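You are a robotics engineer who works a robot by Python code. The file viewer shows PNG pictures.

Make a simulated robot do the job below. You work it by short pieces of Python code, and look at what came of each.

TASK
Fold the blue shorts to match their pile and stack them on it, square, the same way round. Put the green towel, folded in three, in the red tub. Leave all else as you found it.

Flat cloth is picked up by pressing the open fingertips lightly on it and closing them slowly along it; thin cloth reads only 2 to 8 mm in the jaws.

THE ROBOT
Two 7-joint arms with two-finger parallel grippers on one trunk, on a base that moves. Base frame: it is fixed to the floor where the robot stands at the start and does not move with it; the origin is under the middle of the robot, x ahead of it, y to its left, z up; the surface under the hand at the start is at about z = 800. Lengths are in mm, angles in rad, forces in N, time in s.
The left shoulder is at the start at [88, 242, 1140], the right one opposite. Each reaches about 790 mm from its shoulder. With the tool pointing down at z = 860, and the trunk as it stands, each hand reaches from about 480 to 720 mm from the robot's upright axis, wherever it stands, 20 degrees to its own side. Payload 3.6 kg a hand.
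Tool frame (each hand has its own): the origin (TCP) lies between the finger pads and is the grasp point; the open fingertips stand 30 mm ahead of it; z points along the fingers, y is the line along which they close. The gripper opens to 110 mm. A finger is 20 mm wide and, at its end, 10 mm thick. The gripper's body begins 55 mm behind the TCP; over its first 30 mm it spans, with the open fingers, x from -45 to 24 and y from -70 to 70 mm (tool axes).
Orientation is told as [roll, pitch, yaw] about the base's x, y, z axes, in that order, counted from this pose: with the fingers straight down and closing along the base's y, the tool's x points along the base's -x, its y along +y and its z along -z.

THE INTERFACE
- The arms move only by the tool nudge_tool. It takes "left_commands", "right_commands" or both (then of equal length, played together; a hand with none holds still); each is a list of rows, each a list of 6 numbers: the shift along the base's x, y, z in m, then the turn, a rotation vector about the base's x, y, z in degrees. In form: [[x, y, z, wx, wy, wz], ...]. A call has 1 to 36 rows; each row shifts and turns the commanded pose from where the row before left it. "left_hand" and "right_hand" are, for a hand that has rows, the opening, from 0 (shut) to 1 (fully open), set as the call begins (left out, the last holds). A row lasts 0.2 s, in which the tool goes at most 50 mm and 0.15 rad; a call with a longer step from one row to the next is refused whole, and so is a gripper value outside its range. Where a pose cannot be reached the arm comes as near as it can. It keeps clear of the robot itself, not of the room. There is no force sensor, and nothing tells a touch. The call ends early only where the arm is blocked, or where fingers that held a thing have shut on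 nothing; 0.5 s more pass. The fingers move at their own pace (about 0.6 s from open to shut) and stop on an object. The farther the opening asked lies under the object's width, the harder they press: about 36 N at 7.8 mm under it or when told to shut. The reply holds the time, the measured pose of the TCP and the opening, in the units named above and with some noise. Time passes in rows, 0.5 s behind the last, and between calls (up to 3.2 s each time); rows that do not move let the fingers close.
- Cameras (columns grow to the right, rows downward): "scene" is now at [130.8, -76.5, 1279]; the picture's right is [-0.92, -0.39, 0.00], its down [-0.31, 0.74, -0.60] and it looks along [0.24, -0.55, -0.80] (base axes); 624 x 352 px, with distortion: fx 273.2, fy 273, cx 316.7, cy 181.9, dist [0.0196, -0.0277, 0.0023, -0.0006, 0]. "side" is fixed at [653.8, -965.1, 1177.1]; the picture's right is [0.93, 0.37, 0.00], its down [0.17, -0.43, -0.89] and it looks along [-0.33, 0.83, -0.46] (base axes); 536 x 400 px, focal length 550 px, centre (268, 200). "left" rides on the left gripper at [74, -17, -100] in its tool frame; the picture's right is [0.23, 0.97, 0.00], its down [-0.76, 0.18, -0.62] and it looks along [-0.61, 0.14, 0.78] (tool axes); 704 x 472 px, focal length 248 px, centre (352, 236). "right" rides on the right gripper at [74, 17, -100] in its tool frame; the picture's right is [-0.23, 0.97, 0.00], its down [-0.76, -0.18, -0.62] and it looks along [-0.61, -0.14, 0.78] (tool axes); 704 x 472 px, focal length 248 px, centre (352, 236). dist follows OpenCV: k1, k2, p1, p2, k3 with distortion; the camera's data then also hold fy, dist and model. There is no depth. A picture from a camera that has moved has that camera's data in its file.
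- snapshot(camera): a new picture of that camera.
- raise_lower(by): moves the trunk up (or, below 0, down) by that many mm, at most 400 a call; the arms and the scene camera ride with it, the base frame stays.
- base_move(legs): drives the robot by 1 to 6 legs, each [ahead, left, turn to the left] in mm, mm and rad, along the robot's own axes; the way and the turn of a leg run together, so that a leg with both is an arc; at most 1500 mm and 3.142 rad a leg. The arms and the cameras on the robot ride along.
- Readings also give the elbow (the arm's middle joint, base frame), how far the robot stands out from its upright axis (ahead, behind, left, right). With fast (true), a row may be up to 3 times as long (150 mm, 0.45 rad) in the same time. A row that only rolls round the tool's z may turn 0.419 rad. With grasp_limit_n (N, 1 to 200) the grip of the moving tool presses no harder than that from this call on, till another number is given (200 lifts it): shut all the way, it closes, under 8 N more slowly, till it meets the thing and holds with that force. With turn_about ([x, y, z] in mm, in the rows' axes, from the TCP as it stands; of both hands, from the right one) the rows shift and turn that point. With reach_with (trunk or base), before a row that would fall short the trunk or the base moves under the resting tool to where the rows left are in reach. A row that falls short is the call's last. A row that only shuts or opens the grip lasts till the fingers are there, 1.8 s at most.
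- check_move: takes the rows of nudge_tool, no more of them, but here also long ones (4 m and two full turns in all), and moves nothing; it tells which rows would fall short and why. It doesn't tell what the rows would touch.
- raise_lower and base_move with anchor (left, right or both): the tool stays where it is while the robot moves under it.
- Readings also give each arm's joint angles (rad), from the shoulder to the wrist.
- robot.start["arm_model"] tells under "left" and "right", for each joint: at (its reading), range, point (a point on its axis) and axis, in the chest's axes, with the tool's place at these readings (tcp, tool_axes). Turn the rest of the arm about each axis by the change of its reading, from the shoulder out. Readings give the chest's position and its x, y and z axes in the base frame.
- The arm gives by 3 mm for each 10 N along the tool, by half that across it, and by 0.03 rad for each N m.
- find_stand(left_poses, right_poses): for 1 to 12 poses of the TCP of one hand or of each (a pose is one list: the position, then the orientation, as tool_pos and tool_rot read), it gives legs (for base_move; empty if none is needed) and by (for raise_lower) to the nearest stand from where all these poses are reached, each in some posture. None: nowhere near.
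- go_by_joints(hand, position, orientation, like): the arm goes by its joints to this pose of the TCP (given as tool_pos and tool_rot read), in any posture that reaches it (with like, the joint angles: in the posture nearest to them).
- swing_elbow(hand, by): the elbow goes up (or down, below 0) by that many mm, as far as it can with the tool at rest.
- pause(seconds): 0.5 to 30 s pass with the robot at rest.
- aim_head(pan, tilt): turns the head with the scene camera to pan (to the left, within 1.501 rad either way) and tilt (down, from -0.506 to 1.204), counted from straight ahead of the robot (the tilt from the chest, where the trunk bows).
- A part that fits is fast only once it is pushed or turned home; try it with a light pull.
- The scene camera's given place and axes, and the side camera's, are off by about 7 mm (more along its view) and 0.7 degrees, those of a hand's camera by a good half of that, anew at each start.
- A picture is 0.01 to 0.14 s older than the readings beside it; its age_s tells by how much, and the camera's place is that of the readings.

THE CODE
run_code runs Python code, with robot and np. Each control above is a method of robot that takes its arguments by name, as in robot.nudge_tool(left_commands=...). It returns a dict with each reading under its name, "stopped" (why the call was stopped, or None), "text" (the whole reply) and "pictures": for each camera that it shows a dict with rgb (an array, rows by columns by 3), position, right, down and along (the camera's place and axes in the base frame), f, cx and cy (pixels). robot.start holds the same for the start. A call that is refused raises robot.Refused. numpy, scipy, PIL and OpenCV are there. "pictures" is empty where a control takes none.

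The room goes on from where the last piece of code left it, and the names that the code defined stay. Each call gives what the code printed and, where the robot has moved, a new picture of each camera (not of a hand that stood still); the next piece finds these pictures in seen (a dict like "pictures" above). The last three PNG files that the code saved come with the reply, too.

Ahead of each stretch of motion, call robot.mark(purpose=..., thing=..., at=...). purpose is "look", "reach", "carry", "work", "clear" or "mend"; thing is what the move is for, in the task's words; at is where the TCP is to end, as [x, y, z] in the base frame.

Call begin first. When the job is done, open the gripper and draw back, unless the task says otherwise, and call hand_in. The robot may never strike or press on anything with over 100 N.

Request:
begin()

```text
The code runs in /workdir/runs/start0.
time: 0.0
left_tool_pos: [408.4, -68.3, 968.1]
left_tool_rot: [0.004, -0.005, 0.0]
left_grip_width: 109.9
left_joint angles: [1.801, 0.026, -1.564, 1.674, 2.229, -1.923, 2.269]
left_elbow: [400.0, 220.9, 1153.1]
right_tool_pos: [290.9, -374.6, 942.6]
right_tool_rot: [0.002, 0.005, -0.005]
right_grip_width: 109.9
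right_joint angles: [0.295, 2.115, -0.445, 2.508, -1.763, 1.124, -2.695]
right_elbow: [98.0, -514.8, 1292.9]
trunk travel left (down, up): [-257.0, 506.0]
robot x, y, heading: [3.9, -1.0, 0.006]
stands out: [470.0, 270.0, 300.0, 590.0]
chest position: [68.5, -0.1, 1146.6]
chest axes: [[0.9819, 0.0, -0.1892], [0.0, 1.0, 0.0002], [0.1892, -0.0002, 0.9819]]
head pan, tilt: [-1.166, 0.927]
at 0 s; pictures: scene, right, left, side
```

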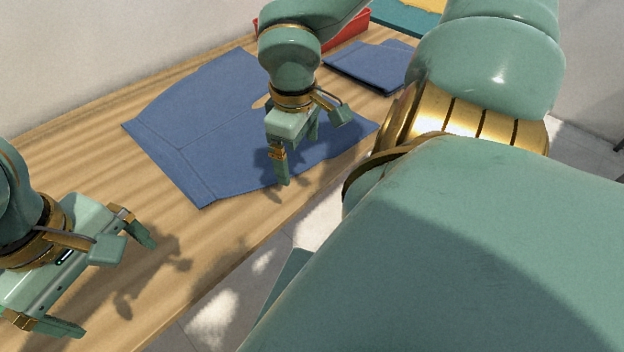

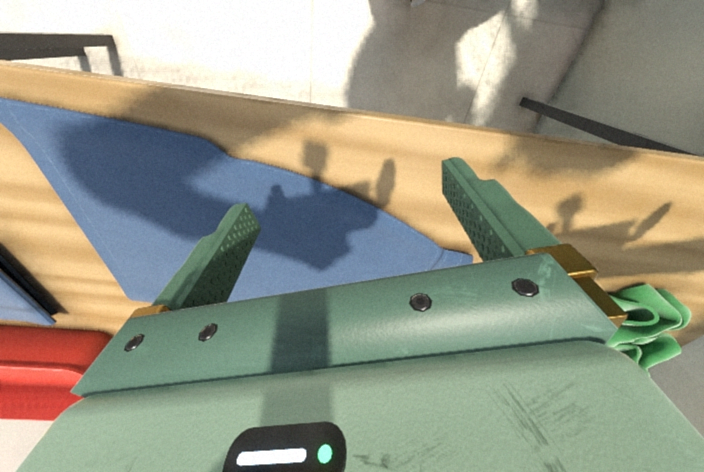

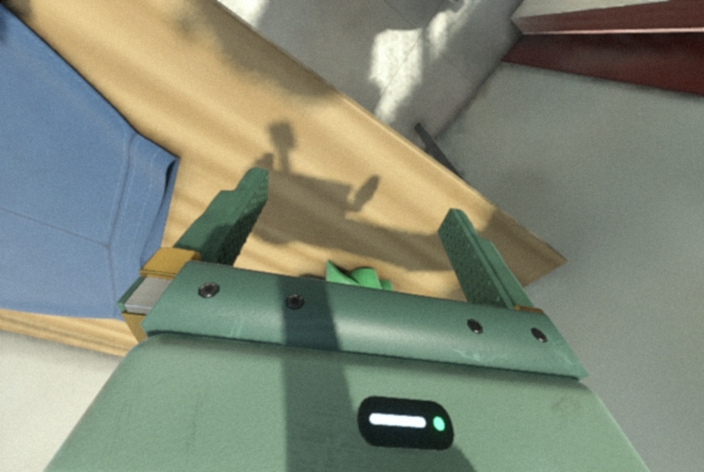

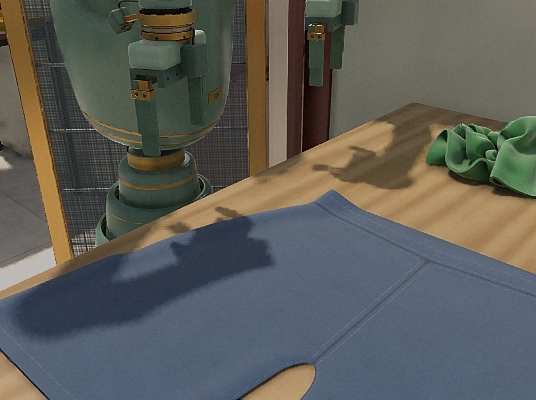

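```python
import pprint, os
s=robot.start
for k,v in s.items():
    if k not in('pictures','text'): print(k, v)
for c,p in s['pictures'].items():
    print(c,{k:(v if k!='rgb' else v.shape) for k,v in p.items()})
print([m for m in dir(robot) if not m.startswith('_')])
print(os.getcwd(), os.listdir('.'))
```

```text
stopped None
time 0.0
left_tool_pos [408.4, -68.3, 968.1]
left_tool_rot [0.004, -0.005, 0.0]
left_grip_width 109.9
left_joint angles [1.801, 0.026, -1.564, 1.674, 2.229, -1.923, 2.269]
left_elbow [400.0, 220.9, 1153.1]
right_tool_pos [290.9, -374.6, 942.6]
right_tool_rot [0.002, 0.005, -0.005]
right_grip_width 109.9
right_joint angles [0.295, 2.115, -0.445, 2.508, -1.763, 1.124, -2.695]
right_elbow [98.0, -514.8, 1292.9]
trunk travel left (down, up) [-257.0, 506.0]
robot x, y, heading [3.9, -1.0, 0.006]
stands out [470.0, 270.0, 300.0, 590.0]
chest position [68.5, -0.1, 1146.6]
chest axes [[0.9819, 0.0, -0.1892], [0.0, 1.0, 0.0002], [0.1892, -0.0002, 0.9819]]
head pan, tilt [-1.166, 0.927]
arm_model {'left': {'at': [1.80118, 0.02601, -1.56347, 1.67325, 2.22896, -1.92265, 2.26875], 'range': [[-1.15192, 2.96706], [-0.40143, 2.56563], [-2.56563, 2.56563], [0.03491, 2.51327], [-2.86234, 2.86234], [-2.86234, 2.86234], [-3.00197, 3.00197]], 'point': [[20.0, 173.9, -2.8], [20.0, 242.0, -2.8], [111.1, 244.4, 18.6], [324.3, 220.9, 68.9], [345.6, 126.8, 74.7], [330.7, -68.5, 72.7], [341.3, -68.3, 18.7]], 'axis': [[0.0, -1.0, 0.0002], [-0.2287, 0.0002, 0.9735], [-0.9732, -0.0259, -0.2287], [0.2289, -0.0076, -0.9734], [0.0761, 0.997, 0.0101], [-0.748, 0.5551, 0.3638], [-0.1941, -0.0035, 0.981]], 'slides': [False, False, False, False, False, False, False], 'tcp': [367.5, -67.8, -113.7], 'tool_axes': [[-0.981, 0.0005, -0.1941], [-0.0002, 1.0, 0.0035], [0.1941, 0.0035, -0.981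]]}, 'right': {'at': [0.29548, 2.11586, -0.44471, 2.50717, -1.76296, 1.12364, -2.69549], 'range': [[-1.15192, 2.96706], [-0.40143, 2.56563], [-2.56563, 2.56563], [0.03491, 2.51327], [-2.86234, 2.86234], [-2.86234, 2.86234], [-3.00197, 3.00197]], 'point': [[20.0, -173.4, -2.7], [20.0, -241.5, -2.7], [5.8, -321.5, 43.7], [1.1, -514.7, 149.5], [85.5, -483.5, 114.3], [222.1, -374.5, 25.8], [232.2, -374.4, -28.3]], 'axis': [[0.0, -1.0, 0.0002], [-0.9565, 0.0, -0.2916], [-0.1512, -0.855, 0.4961], [0.1863, 0.4682, 0.8637], [0.6972, 0.5564, -0.452], [-0.2706, 0.7843, -0.5583], [0.1851, 0.0021, -0.9827]], 'slides': [False, False, False, False, False, False, False], 'tcp': [257.2, -374.1, -160.9], 'tool_axes': [[-0.9827, 0.0056, -0.1851], [0.0051, 1.0, 0.0031], [0.1851, 0.0021, -0.9827]]}}
scene {'position': array([ 130.8,  -76.5, 1279. ]), 'right': array([-9.195e-01, -3.932e-01,  4.000e-04]), 'down': array([-0.3148,  0.7357, -0.5997]), 'along': array([ 0.2355, -0.5515, -0.8002]), 'f': 273.2, 'cx': 316.7, 'cy': 181.9, 'fy': 273.0, 'dist': array([ 0.0196, -0.0277,  0.0023, -0.0006,  0.    ]), 'model': 'radial', 'age_s': 0.018, 'rgb': (352, 624, 3)}
right {'position': array([ 216.4, -357.1, 1042.3]), 'right': array([0.2335, 0.9724, 0.0019]), 'down': array([ 0.763 , -0.1844,  0.6195]), 'along': array([ 0.6027, -0.1431, -0.785 ]), 'f': 248.5, 'cx': 352.0, 'cy': 236.0, 'age_s': 0.017, 'rgb': (472, 704, 3)}
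left {'position': array([ 334.1,  -86.5, 1067.7]), 'right': array([-0.2259,  0.9742,  0.0031]), 'down': array([0.7588, 0.174 , 0.6276]), 'along': array([ 0.6109,  0.1441, -0.7785]), 'f': 248.5, 'cx': 352.0, 'cy': 236.0, 'age_s': 0.02, 'rgb': (472, 704, 3)}
side {'position': array([ 653.8, -965.1, 1177.1]), 'right': array([0.9301, 0.3673, 0.    ]), 'down': array([ 0.168 , -0.4254, -0.8893]), 'along': array([-0.3266,  0.8271, -0.4574]), 'f': 549.5, 'cx': 268.0, 'cy': 200.0, 'age_s': 0.042, 'rgb': (400, 536, 3)}
['Refused', 'start']
/workdir/runs/start0 ['now.json', '.link', '.new', '.mark', '.shown', 'printed.txt', 'pics']
at 0 s; pictures: none, as the robot has not moved
```

```python
import cv2
from PIL import Image
def proj(p,P):
    P=np.asarray(P,float); d=P-np.asarray(p['position'])
    x=d@np.asarray(p['right']); y=d@np.asarray(p['down']); z=d@np.asarray(p['along'])
    x=x/z; y=y/z
    r2=x*x+y*y
    if 'dist' in p:
        k1,k2,p1,p2,k3=p['dist']
        s=1+k1*r2+k2*r2**2+k3*r2**3
        x,y=x*s+2*p1*x*y+p2*(r2+2*x*x), y*s+p1*(r2+2*y*y)+2*p2*x*y
    u=p['cx']+p['f']*x; v=p['cy']+p.get('fy',p['f'])*y
    bad=(z<=0)|((r2>2.6)&('dist' in p))
    return np.stack([np.where(bad,-1e4,u),np.where(bad,-1e4,v)],-1)
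def ray(p,uv):
    uv=np.asarray(uv,float).reshape(-1,2)
    if 'dist' in p:
        K=np.array([[p['f'],0,p['cx']],[0,p.get('fy',p['f']),p['cy']],[0,0,1]])
        xy=cv2.undistortPoints(uv.reshape(-1,1,2),K,np.asarray(p['dist'])).reshape(-1,2)
    else: xy=(uv-[p['cx'],p['cy']])/p['f']
    return xy[:,:1]*p['right']+xy[:,1:]*p['down']+np.asarray(p['along'])
def bp(p,uv,z=800):
    r=ray(p,uv); o=np.asarray(p['position']); t=(z-o[2])/r[:,2]
    return o+r*t[:,None]
def tri(obs):
    A=np.zeros((3,3));b=np.zeros(3)
    for p,uv in obs:
        r=ray(p,uv)[0]; r/=np.linalg.norm(r); M=np.eye(3)-np.outer(r,r); A+=M; b+=M@np.asarray(p['position'])
    X=np.linalg.solve(A,b)
    return X,[np.round(proj(p,X)-uv,1) for p,uv in obs]
def save(img,name,scale=1,crop=None):
    if crop: img=img[crop[1]:crop[3],crop[0]:crop[2]]
    if scale!=1: img=cv2.resize(img,None,fx=scale,fy=scale,interpolation=cv2.INTER_CUBIC)
    Image.fromarray(img).save(name)
def ortho_base(p,x0,x1,y0,y1,z=800,res=1.5,grid=True):
    xs=np.arange(x1,x0,-res); ys=np.arange(y1,y0,-res)
    Y,X=np.meshgrid(ys,xs); P=np.stack([X,Y,np.full_like(X,z)],-1)
    uv=proj(p,P).astype(np.float32)
    im=cv2.remap(p['rgb'],uv[...,0],uv[...,1],cv2.INTER_CUBIC)
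    if grid:
        for x in range(int(np.ceil(x0/100))*100,int(x1),100):
            r=int((x1-x)/res); cv2.line(im,(0,r),(12,r),(255,255,0),1); cv2.putText(im,str(x),(14,r+4),0,0.4,(255,255,0),1)
            for y in range(int(np.ceil(y0/100))*100,int(y1),100):
                cv2.drawMarker(im,(int((y1-y)/res),r),(255,255,0),0,5,1)
        for y in range(int(np.ceil(y0/100))*100,int(y1),100):
            c=int((y1-y)/res); cv2.putText(im,str(y),(c-14,12),0,0.4,(255,255,0),1)
    return im
P0=robot.start['pictures']
save(P0['scene']['rgb'],'a.png',2)
save(ortho_base(P0['scene'],-400,1000,-1400,400,res=1.8),'b.png')
save(ortho_base(P0['side'],-400,1000,-1400,400,res=1.8),'c.png')
```

```text
at 0 s; pictures: a.png, b.png, c.png
```

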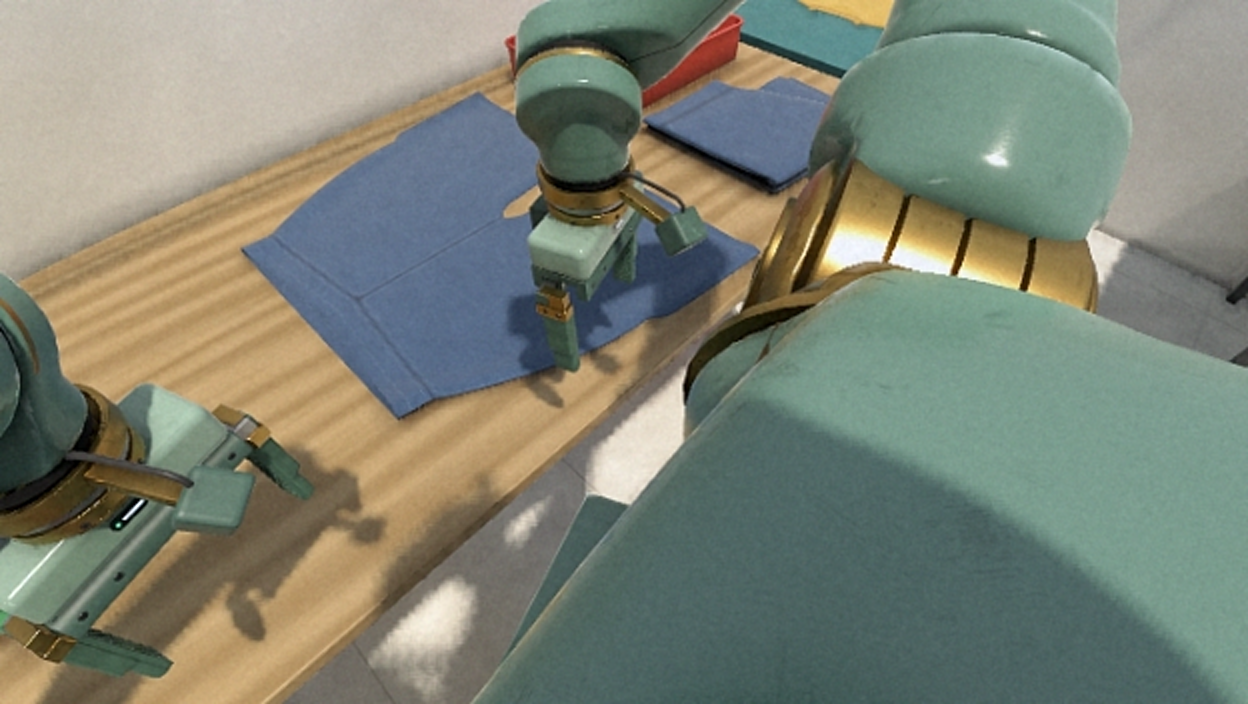

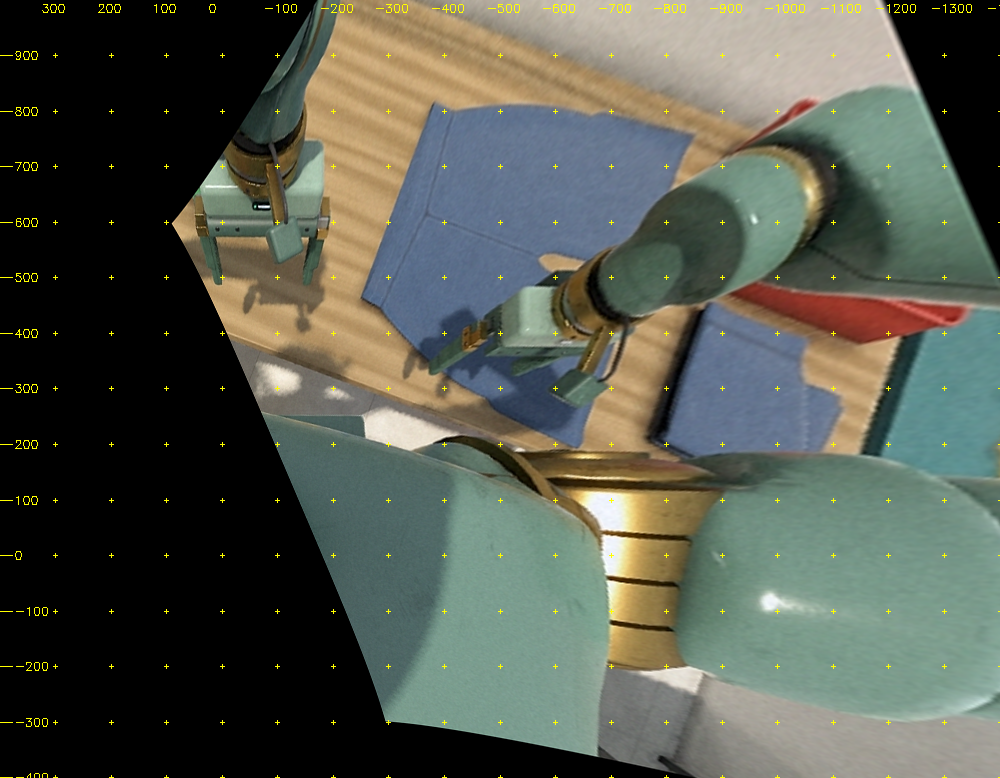

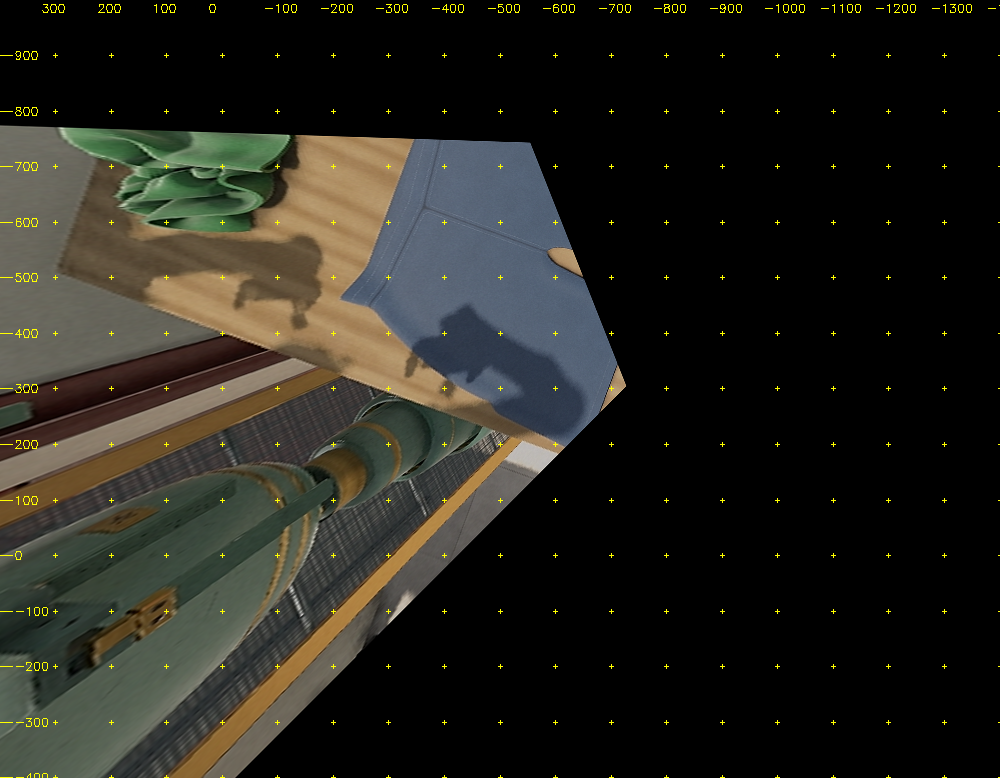

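```python
sc,sd,L0,R0=P0['scene'],P0['side'],P0['left'],P0['right']
print(tri([(sc,(179.5,149.5)),(sd,(428,262)),(L0,(108,246))]))
print(tri([(sc,(252,106)),(sd,(311,364))]))
print(tri([(sc,(199.5,208.5)),(sd,(331,190)),(L0,(179,159))]))
print(tri([(sd,(413,103)),(L0,(567,261))]))
print(bp(sd,[(413,103),(250,178),(0,292)]))
print(bp(L0,[(567,261),(400,138),(220,3)]))
print(bp(R0,[(0,63),(350,110),(703,156)]))
print(bp(sc,[(140,350),(250,250),(370,155),(10,140),(250,33)]))
save(sd['rgb'],'a.png',2)
```

```text
(array([ 627.34786452, -368.27575826,  799.73251428]), [array([-4.6, -2. ]), array([-1.5,  0.9]), array([-0.5, -6.2])])
(array([ 544.92573597, -581.82878683,  795.75423522]), [array([-0.7, -0.1]), array([-1.8,  0.5])])
(array([ 467.77532073, -243.56877931,  810.7685006 ]), [array([-5.5, -0.5]), array([-1.7,  1.7]), array([-3.5, -6.6])])
(array([515.83212201, 285.78477337, 802.18768651]), [array([ 0.4, -0.5]), array([-0.3, -0.9])])
[[ 514.68670638  289.04398134  800.        ]
 [ 328.55597439 -221.17375403  800.        ]
 [ 186.01156383 -606.38051355  800.        ]]
[[ 518.82907176  290.80552945  800.        ]
 [ 404.07138683  -17.66806498  800.        ]
 [ 337.89950524 -191.44582104  800.        ]]
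[[ 164.87073132 -633.81879712  800.        ]
 [ 263.56418571 -369.75976256  800.        ]
 [ 385.92412035  -38.7840927   800.        ]]
[[ 391.55071067  -13.72699213  800.        ]
 [ 323.05667289 -214.34372651  800.        ]
 [ 187.14705642 -529.5078679   800.        ]
 [1043.06051481 -224.64189848  800.        ]
 [ 769.89439287 -944.21871244  800.        ]]
at 0 s; pictures: a.png
```

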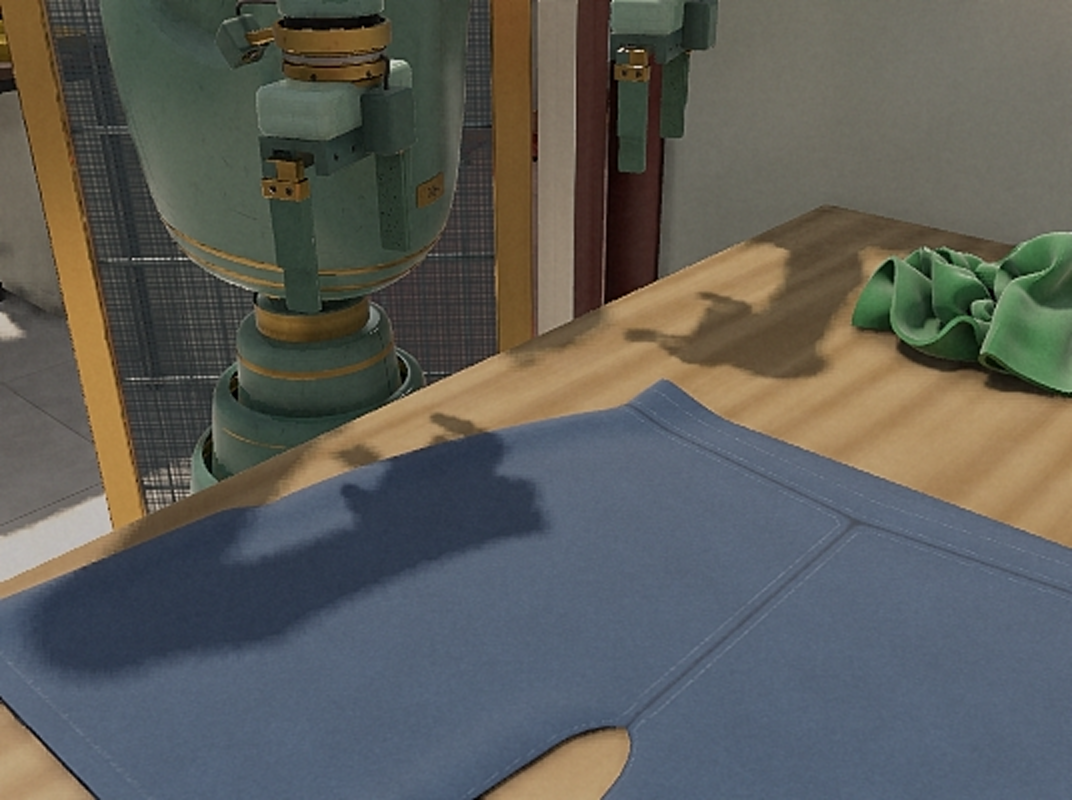

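```python
TH=-0.355
U=np.array([np.cos(TH),np.sin(TH),0]); V=np.array([-np.sin(TH),np.cos(TH),0]); Z=np.array([0,0,1.])
RT=np.stack([U,V,Z],1)   # table->base
def toT(P): return np.asarray(P,float)@RT
def toB(P): return np.asarray(P,float)@RT.T
np.set_printoptions(precision=1,suppress=True,linewidth=150)
def bpT(p,uv,z=800): return toT(bp(p,uv,z))
print(bpT(R0,[(115,75),(110,40),(0,38),(525,100),(660,148)],0))
print(bpT(L0,[(418,127),(462,172)],0))
X,e=tri([(R0,(525,100)),(L0,(418,127))]);print(toT(X),e)
def ortho(p,u0,u1,v0,v1,z=800,res=1.5,grid=True,step=100):
    us=np.arange(u1,u0,-res); vs=np.arange(v1,v0,-res)
    Y,X=np.meshgrid(vs,us); P=toB(np.stack([X,Y,np.full_like(X,z,dtype=float)],-1))
    uv=proj(p,P).astype(np.float32)
    im=cv2.remap(p['rgb'],uv[...,0],uv[...,1],cv2.INTER_CUBIC)
    if grid:
        for x in range(int(np.ceil(u0/step))*step,int(u1),step):
            r=int((u1-x)/res); cv2.putText(im,str(x),(2,r+4),0,0.4,(255,255,0),1)
            for y in range(int(np.ceil(v0/step))*step,int(v1),step):
                cv2.drawMarker(im,(int((v1-y)/res),r),(255,255,0),0,5,1)
        for y in range(int(np.ceil(v0/step))*step,int(v1),step):
            c=int((v1-y)/res); cv2.putText(im,str(y),(c-14,12),0,0.4,(255,255,0),1)
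    return im
save(ortho(sc,200,1150,-1400,500,res=1.6),'a.png')
save(ortho(R0,-600,1000,-1500,1000,z=0,res=2.5),'b.png')
save(sc['rgb'],'c.png',6,(300,0,450,110))
```

```text
[[  523.  -1076.7     0. ]
 [  421.8 -1047.8     0. ]
 [  459.1 -1402.3     0. ]
 [  424.8   405.1     0. ]
 [  526.   1064.9     0. ]]
[[435.6 422.3   0. ]
 [470.  725.5   0. ]]
[435.8 444.8 -62.1] [array([-0.7,  1.5]), array([ 0.8, -1. ])]
at 0 s; pictures: a.png, b.png, c.png
```

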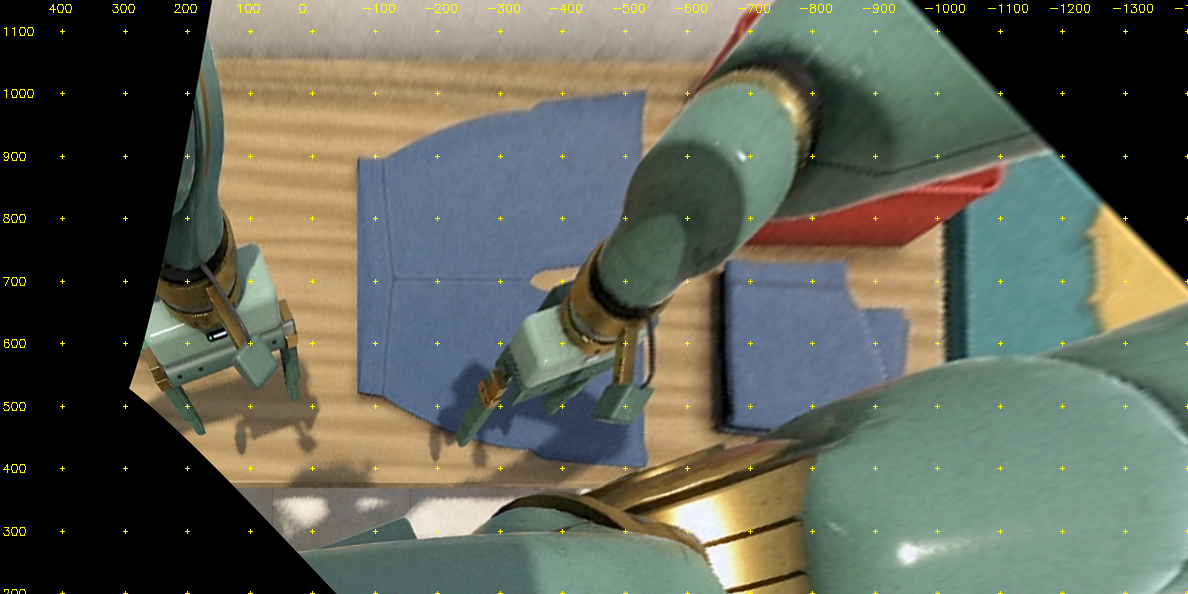

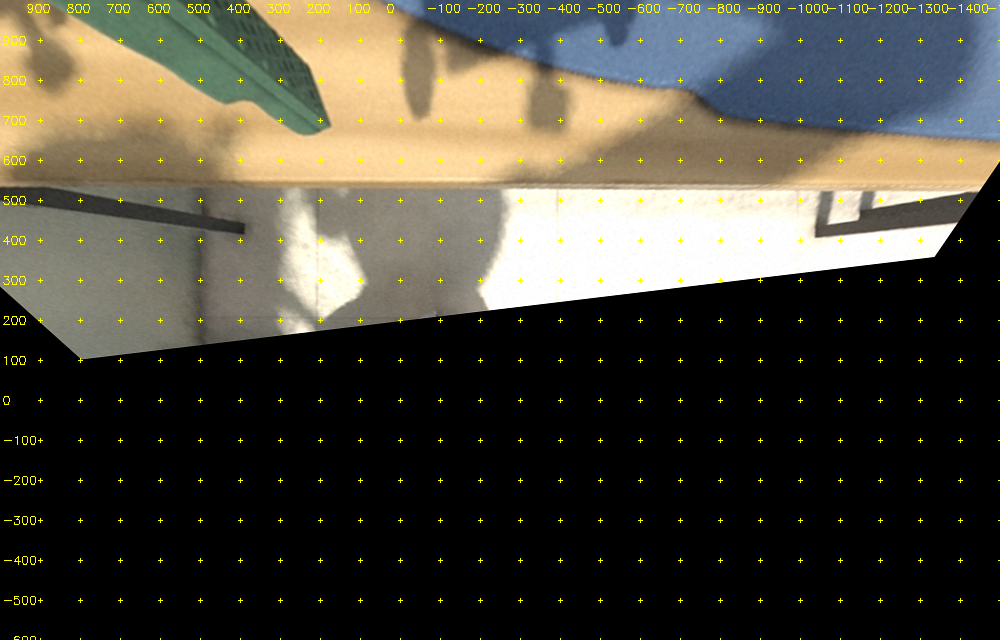

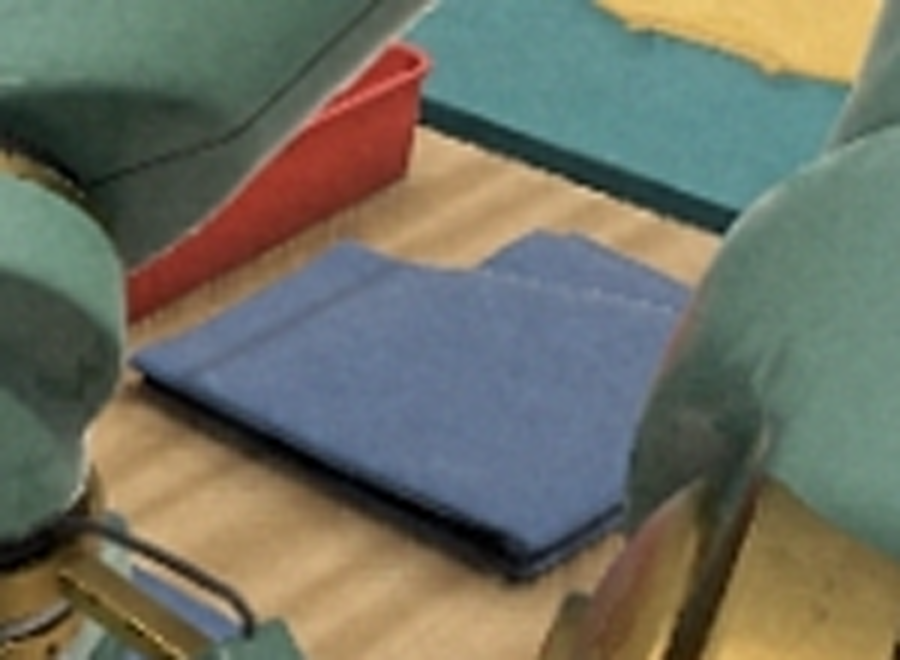

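```python
from scipy.spatial.transform import Rotation as Rot
# body outline in a vertical plane through the robot's axis
p=sd; n=np.array(p['along']);n[2]=0;n/=np.linalg.norm(n)
for uv in [(155,150),(128,160),(184,160),(120,180),(198,180),(106,195),(213,190),(96,235),(52,10),(232,40),(225,112),(80,112),(215,96)]:
    r=ray(p,uv)[0]; t=(np.array([4,-1,0])-p['position'])@n/(r@n); X=p['position']+t*r
    print(uv, X, round(float((X-np.array([4,-1,0]))@p['right'])))
R_DOWN=np.diag([-1.,1,-1])
def rpy2R(rpy): return Rot.from_euler('xyz',rpy).as_matrix()@R_DOWN
def R2rpy(R): return Rot.from_matrix(R@R_DOWN.T).as_euler('xyz')
def oriT(yaw=0,lean=0,roll=0):
    # in table frame: lean>0 fingers point forward; yaw about z (deg)
    return RT@Rot.from_euler('z',yaw,degrees=True).as_matrix()@Rot.from_euler('y',-lean,degrees=True).as_matrix()@Rot.from_euler('x',roll,degrees=True).as_matrix()@R_DOWN
def pose(PT,R): return [float(x) for x in toB(PT)]+[float(x) for x in R2rpy(R)]
for lean in (0,20,35):
    r=robot.find_stand(left_poses=[pose([870,-100,828],oriT(0,lean)),pose([530,-100,835],oriT(0,0))],right_poses=[pose([975,-500,828],oriT(0,lean)),pose([430,-500,835],oriT(0,0))])
    print(lean,r['text'])
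```

```text
(155, 150) [  3.5  -1.2 717.9] -1
(128, 160) [-54.8 -24.2 693.8] -63
(184, 160) [ 61.8  21.8 693.8] 62
(120, 180) [-77.2 -33.1 644.4] -87
(198, 180) [ 88.3  32.3 644.4] 91
(106, 195) [-111.7  -46.7  606.1] -124
(213, 190) [119.   44.4 619. ] 124
(96, 235) [-147.5  -60.8  498.5] -163
(52, 10) [-159.5  -65.6 1014.6] -176
(232, 40) [169.1  64.2 956.7] 178
(225, 112) [150.9  57.  805.5] 158
(80, 112) [-138.6  -57.3  805.5] -153
(215, 96) [132.4  49.7 840.7] 138
0 legs: None
by: None
20 legs: None
by: None
35 legs: None
by: None
at 0 s; pictures: scene, side
```

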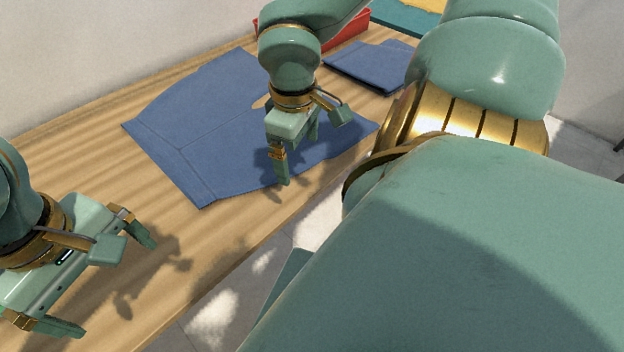

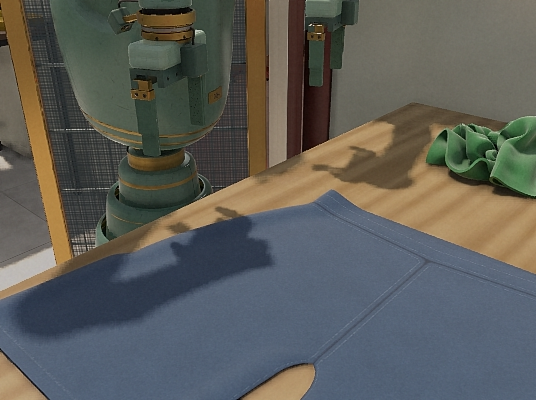

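```python
from scipy.optimize import least_squares
AM=robot.start['arm_model']
def rodr(a,t):
    a=np.asarray(a,float);a=a/np.linalg.norm(a); K=np.array([[0,-a[2],a[1]],[a[2],0,-a[0]],[-a[1],a[0],0]])
    return np.eye(3)+np.sin(t)*K+(1-np.cos(t))*K@K
def fk(h,q,pts=False):
    m=AM[h]; R=np.eye(3); t=np.zeros(3); J=[];A=[]
    for i in range(7):
        p=np.array(m['point'][i]); J.append(R@p+t); A.append(R@np.array(m['axis'][i]))
        Ri=rodr(m['axis'][i],q[i]-m['at'][i]); t=R@(p-Ri@p)+t; R=R@Ri
    P=R@np.array(m['tcp'])+t; Rt=R@np.array(m['tool_axes']).T
    return (P,Rt,np.array(J),np.array(A)) if pts else (P,Rt)
def chest(r): return np.array(r['chest position']),np.array(r['chest axes']).T
cp,cR=chest(robot.start)
for h in('left','right'):
    P,Rt,J,A=fk(h,robot.start[h+'_joint angles'],True); print(cR@P+cp, robot.start[h+'_tool_pos']); print(np.round(cR@Rt,2)); print(J@cR.T+cp)
    P,Rt,J,A=fk(h,np.zeros(7),True); print('zero',P);print(J);print(np.round(A,2).tolist())
def showstand(r):
    print(r['legs'],r['by'],end=' ')
    if r['legs']:
        x,y,th=r.get('robot x, y, heading',ST['robot x, y, heading'])
        for a,l,t in r['legs']:
            d=Rot.from_euler('z',th+t/2).apply([a,l,0])*np.sinc(t/2/np.pi); x+=d[0];y+=d[1];th+=t
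        print(toT([x,y,0]),round(th-TH,3))
    else: print()
ST=robot.start
for lean in (0,20,35,50):
    r=robot.find_stand(left_poses=[pose([870,-100,828],oriT(0,lean))],right_poses=[pose([975,-500,828],oriT(0,lean))])
    showstand(r)
```

```text
[407.6 -67.7 965.2] [408.4, -68.3, 968.1]
[[-1.  0.  0.]
 [ 0.  1.  0.]
 [-0.  0. -1.]]
[[  87.6  173.8 1140.1]
 [  87.6  241.9 1140.1]
 [ 181.1  244.3 1143.9]
 [ 400.   220.8 1152.9]
 [ 421.9  126.7 1154.5]
 [ 406.8  -68.6 1155.2]
 [ 406.9  -68.4 1100.1]]
zero [  20.3  241.7 -792.8]
[[  20.   173.9   -2.8]
 [  20.   242.    -2.8]
 [  20.   241.9  -96.4]
 [  49.3  241.8 -314.8]
 [  20.2  241.9 -406.9]
 [  20.2  241.8 -602.8]
 [  20.3  241.7 -657.8]]
[[0.0, -1.0, 0.0], [1.0, 0.0, 0.0], [-0.0, 0.0, 1.0], [0.0, -1.0, 0.0], [-0.0, 0.0, 1.0], [-0.0, -0.87, 0.5], [-0.0, 0.0, 1.0]]
[ 290.2 -373.8  939.6] [290.9, -374.6, 942.6]
[[-1.  0. -0.]
 [ 0.  1.  0.]
 [ 0.  0. -1.]]
[[  87.6 -173.5 1140.1]
 [  87.6 -241.6 1140.1]
 [  82.5 -321.7 1188.3]
 [  98.  -515.  1292.8]
 [ 174.1 -483.7 1242.3]
 [ 291.3 -374.4 1129.5]
 [ 290.9 -374.3 1074.5]]
zero [  20.3 -241.6 -792.6]
[[  20.  -173.4   -2.7]
 [  20.  -241.5   -2.7]
 [  20.  -241.5  -96.3]
 [  49.2 -241.6 -314.6]
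 [  20.1 -241.6 -406.8]
 [  20.2 -241.6 -602.7]
 [  20.3 -241.6 -657.7]]
[[0.0, -1.0, 0.0], [-1.0, 0.0, -0.0], [0.0, -0.0, -1.0], [-0.0, -1.0, 0.0], [0.0, -0.0, -1.0], [0.0, -0.87, -0.5], [0.0, -0.0, -1.0]]
None None 
[[150.0, -450.0, 0.0]] 0.0 [ 303.3 -367.6    0. ] 0.361
[[150.0, -450.0, 0.0]] 0.0 [ 303.3 -367.6    0. ] 0.361
[[150.0, -450.0, 0.0]] 0.0 [ 303.3 -367.6    0. ] 0.361
at 0 s; pictures: scene, side
```

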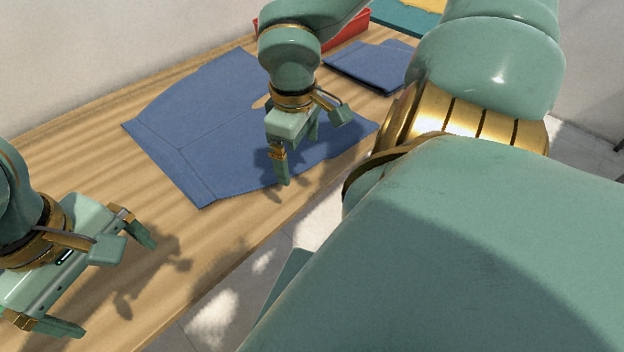

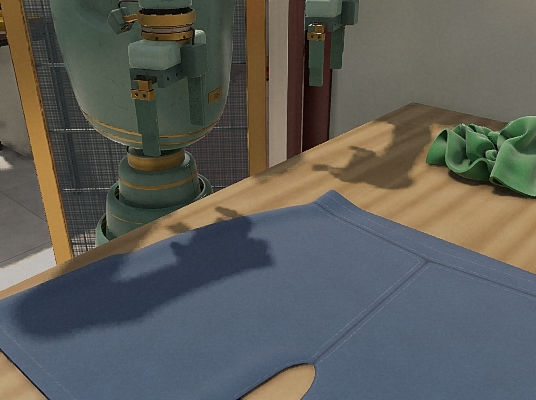

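```python
def upd(r):
    global ST
    ST={**ST,**{k:v for k,v in r.items() if k not in('pictures',)}}
    return r
def brief(r):
    upd(r)
    out=[f"t={r.get('time')} stopped={r.get('stopped')}"]
    for h in('left','right'):
        if h+'_tool_pos' in r:
            Rr=RT.T@rpy2R(r[h+'_tool_rot'])
            out.append(f"{h}: T{toT(r[h+'_tool_pos'])} z{np.round(Rr[:,2],2).tolist()} y{np.round(Rr[:,1],2).tolist()} w={r[h+'_grip_width']} q={r[h+'_joint angles']} elbow{toT(r[h+'_elbow'])}")
    x,y,th=r['robot x, y, heading']; cp,cR=chest(r)
    out.append(f"base T{toT([x,y,0])[:2]} hd {th-TH:.3f} chest T{toT(cp)} bow {np.arcsin(-cR[2,0]):.3f} travel {r['trunk travel left (down, up)']} out {r['stands out']}")
    print('\n'.join(out))
def leg_to(u,v,hd=0):
    x,y,th=ST['robot x, y, heading']; B=toB([u,v,0]); t=TH+hd-th
    d=Rot.from_euler('z',-(th+t/2)).apply([B[0]-x,B[1]-y,0])/np.sinc(t/2/np.pi)
    return [float(d[0]),float(d[1]),float(t)]
robot.mark(purpose='reach',thing='blue shorts',at=[float(x) for x in toB([975,-500,830])])
lg=leg_to(140,-330); print(lg)
r=robot.base_move(legs=[lg]); brief(r)
r=robot.aim_head(pan=-0.45,tilt=0.65); brief(r)
```

```text
[74.87500597121719, -351.3689748377769, -0.361]
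t=2.6 stopped=None
left: T[ 541.2 -399.   968.1] z[0.0, 0.0, -1.0] y[0.01, 1.0, 0.0] w=109.9 q=[1.801, 0.026, -1.564, 1.674, 2.229, -1.922, 2.269] elbow[ 535.  -110.9 1153.2]
right: T[ 422.1 -704.6  943.1] z[-0.0, 0.0, -1.0] y[0.01, 1.0, 0.0] w=109.9 q=[0.295, 2.115, -0.443, 2.506, -1.761, 1.124, -2.698] elbow[ 227.7 -844.6 1292.9]
base T[ 135.4 -331.2] hd -0.004 chest T[ 201.8 -328.9 1146.6] bow 0.190 travel [-257.0, 506.0] out [470.0, 310.0, 300.0, 590.0]
t=4.1 stopped=None
left: T[ 541.  -399.8  968. ] z[0.0, 0.0, -1.0] y[0.01, 1.0, 0.0] w=109.9 q=[1.801, 0.026, -1.564, 1.674, 2.229, -1.922, 2.269] elbow[ 535.  -110.9 1153.2]
right: T[ 422.4 -705.3  942.7] z[-0.0, 0.0, -1.0] y[0.01, 1.0, 0.0] w=109.9 q=[0.295, 2.115, -0.443, 2.506, -1.761, 1.124, -2.697] elbow[ 227.7 -844.6 1292.9]
base T[ 135.4 -331.2] hd -0.004 chest T[ 202.2 -329.6 1146.8] bow 0.190 travel [-257.0, 506.0] out [470.0, 310.0, 300.0, 590.0]
at 4 s; pictures: scene, right, left, side
```

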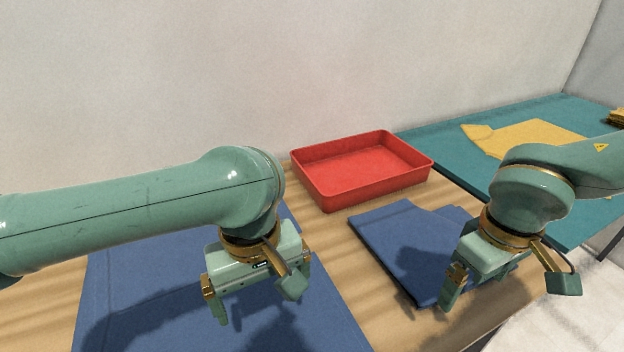

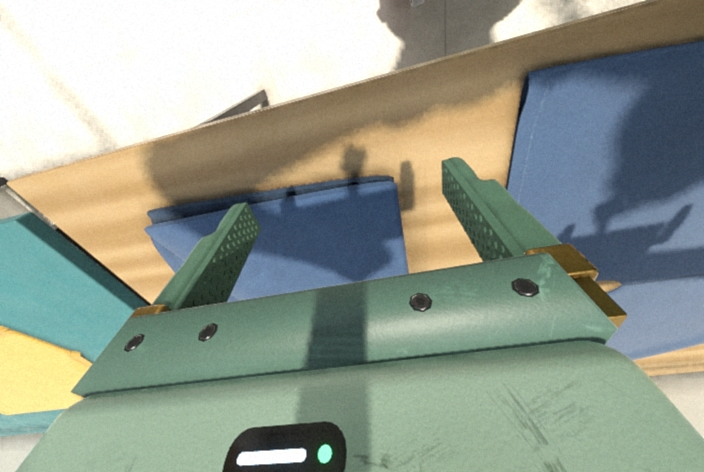

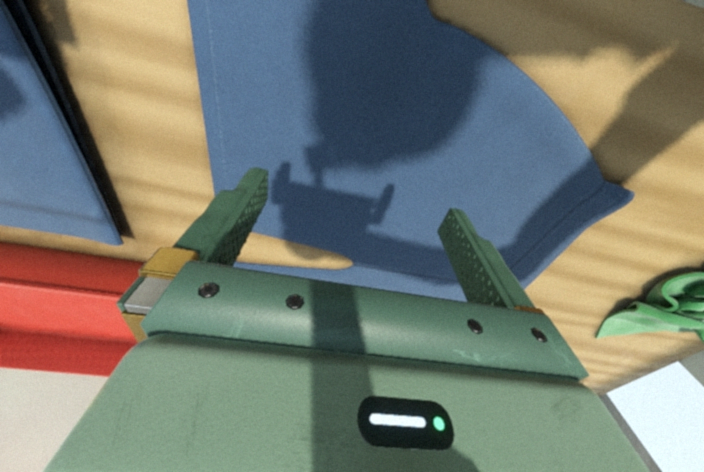

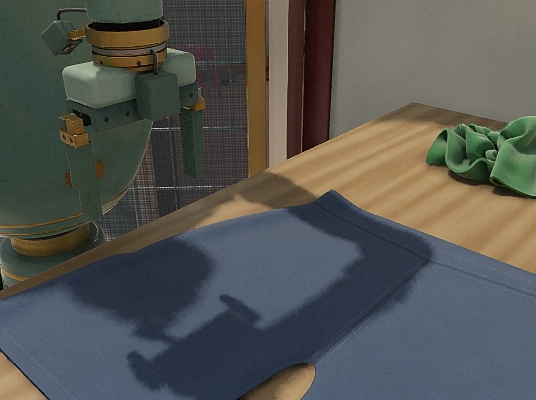

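```python
P1=dict(seen)
print(toT(P1['scene']['position']),toT(P1['scene']['along']))
save(P1['scene']['rgb'],'a.png',5,(280,115,540,335))
ims=[ortho(P1[c],350,800,-1020,-600,z=822,res=0.9,step=50) for c in('scene','right','left')]+[ortho(P0['scene'],350,800,-1020,-600,z=822,res=0.9,step=50)]
save(np.vstack([np.hstack(ims[:2]),np.hstack(ims[2:])]),'b.png')
save(P1['right']['rgb'],'c.png',4,(130,150,430,320))
```

```text
[ 319.8 -373.  1305. ] [ 0.7 -0.4 -0.6]
at 4 s; pictures: a.png, b.png, c.png
```

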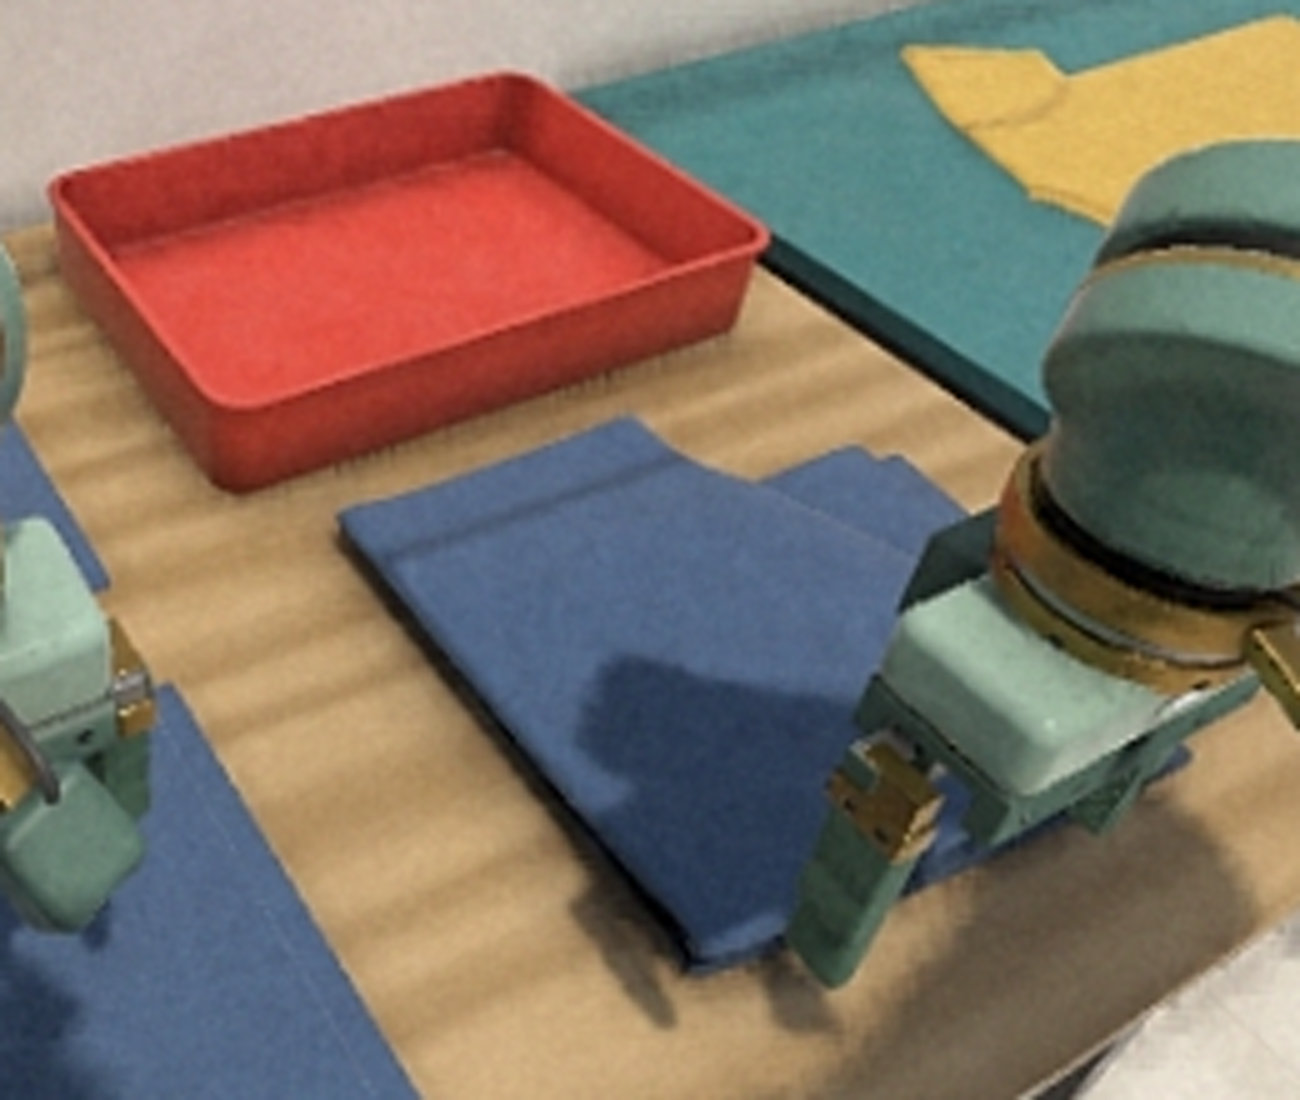

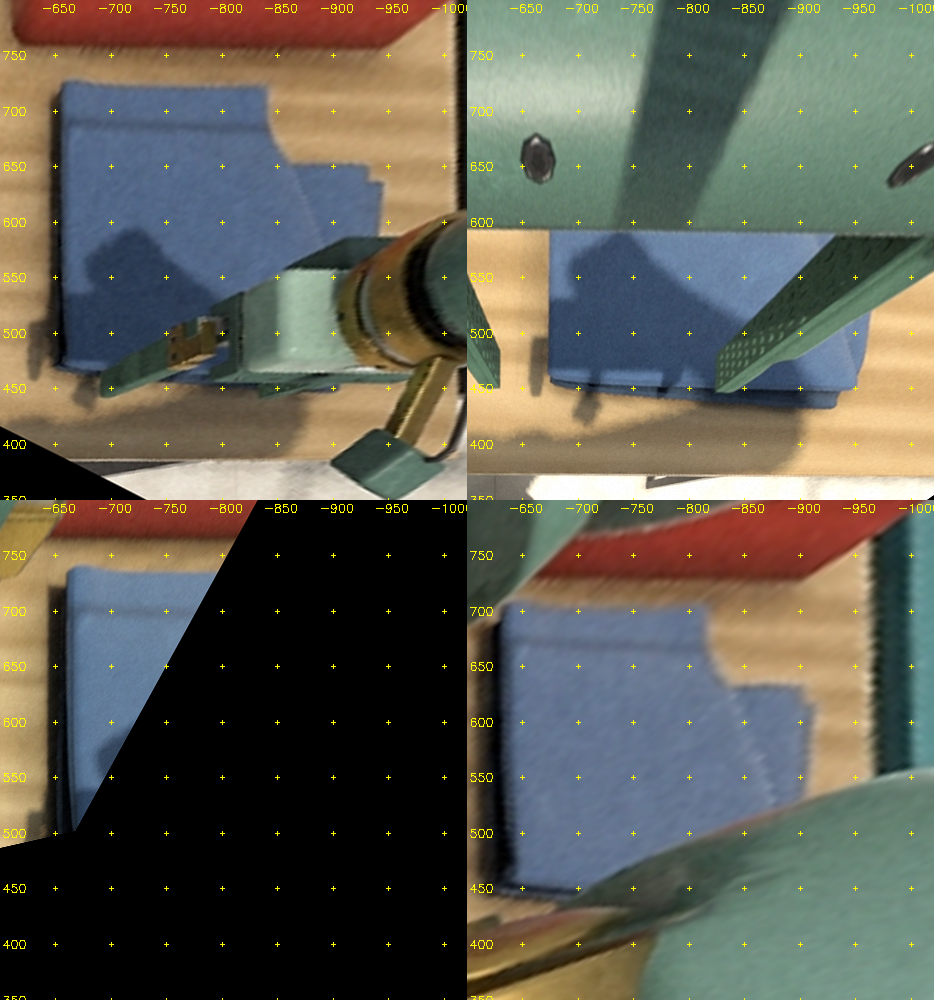

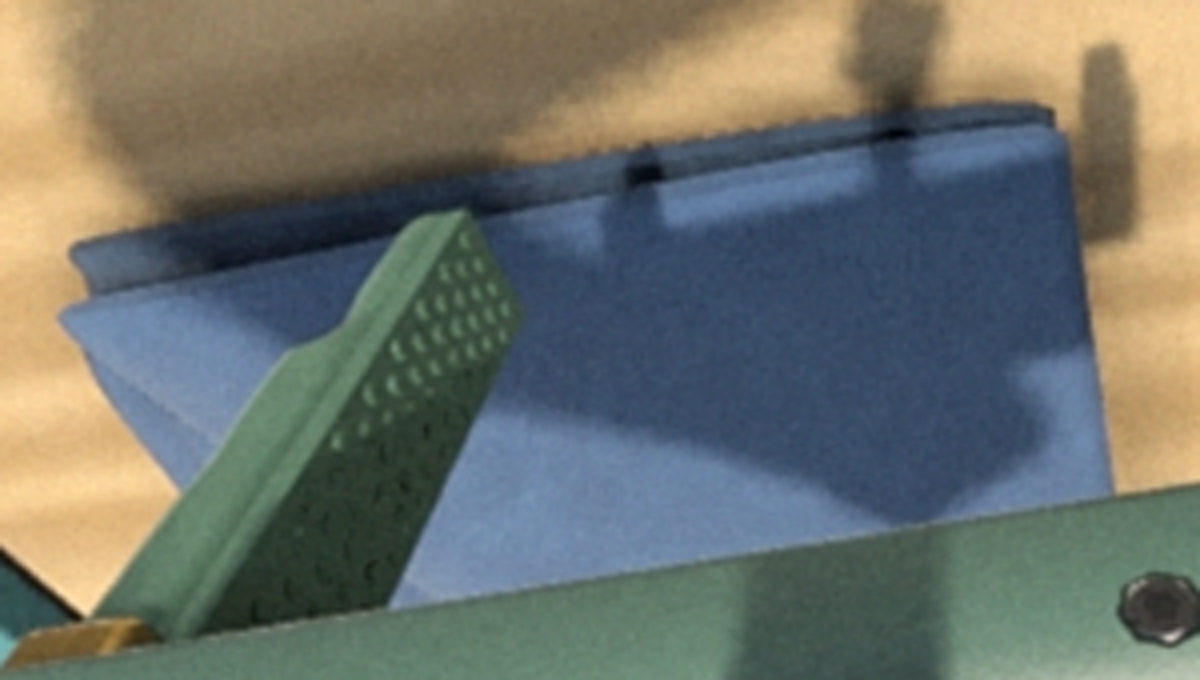

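```python
def zoomgrid(items,name,half=14,sc_=7,cols=6):
    tiles=[]
    for lab,p,uv in items:
        img=cv2.copyMakeBorder(p['rgb'],40,40,40,40,cv2.BORDER_CONSTANT)
        M=np.array([[sc_,0,half*sc_-(uv[0]+40)*sc_],[0,sc_,half*sc_-(uv[1]+40)*sc_]],float)
        t=cv2.warpAffine(img,M,(2*half*sc_,2*half*sc_),flags=cv2.INTER_CUBIC)
        t=np.clip((t.astype(float)/255)**0.75*255,0,255).astype(np.uint8)
        cv2.drawMarker(t,(half*sc_,half*sc_),(255,0,0),0,9,1); cv2.putText(t,f"{lab} {uv[0]},{uv[1]}",(2,12),0,0.42,(255,255,0),1)
        t[-1]=0;t[:,-1]=0
        tiles.append(t)
    while len(tiles)%cols: tiles.append(np.zeros_like(tiles[0]))
    save(np.vstack([np.hstack(tiles[i:i+cols]) for i in range(0,len(tiles),cols)]),name)
PP={'s0':P0['scene'],'l0':P0['left'],'r0':P0['right'],'d':P0['side'],'s1':P1['scene'],'l1':P1['left'],'r1':P1['right']}
OBS={'A':{'s0':(251,106),'d':(312,365),'l1':(353,264),'r1':(621,286)},
'B':{'s0':(179.5,149.5),'d':(428,262),'l0':(108,246)},
'C':{'s0':(199.5,208.5),'d':(331,190),'l0':(179,159),'l1':(634,195),'r0':(472,255)},
'D':{'s0':(378.5,126),'r1':(528,72)},
'E':{'d':(413,103),'l0':(567,261)},
'F':{'s0':(322.5,61),'s1':(348,217.5),'l1':(122,243),'r0':(55,322)},
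'G':{'s0':(388,91),'s1':(419,305),'r1':(395,182)},
'H':{'r0':(128,300),'s1':(313.5,252)},
'J':{'s0':(357.5,40),'s1':(405.5,198)},
'K':{'s0':(390,38),'s1':(451,204)},
'W':{'s0':(121,125)},'X':{'s0':(239.5,46)},'Y':{'s1':(301,232)}}
zoomgrid([(k+c,PP[c],uv) for k,o in OBS.items() for c,uv in o.items()],'a.png')
```

```text
at 4 s; pictures: a.png
```

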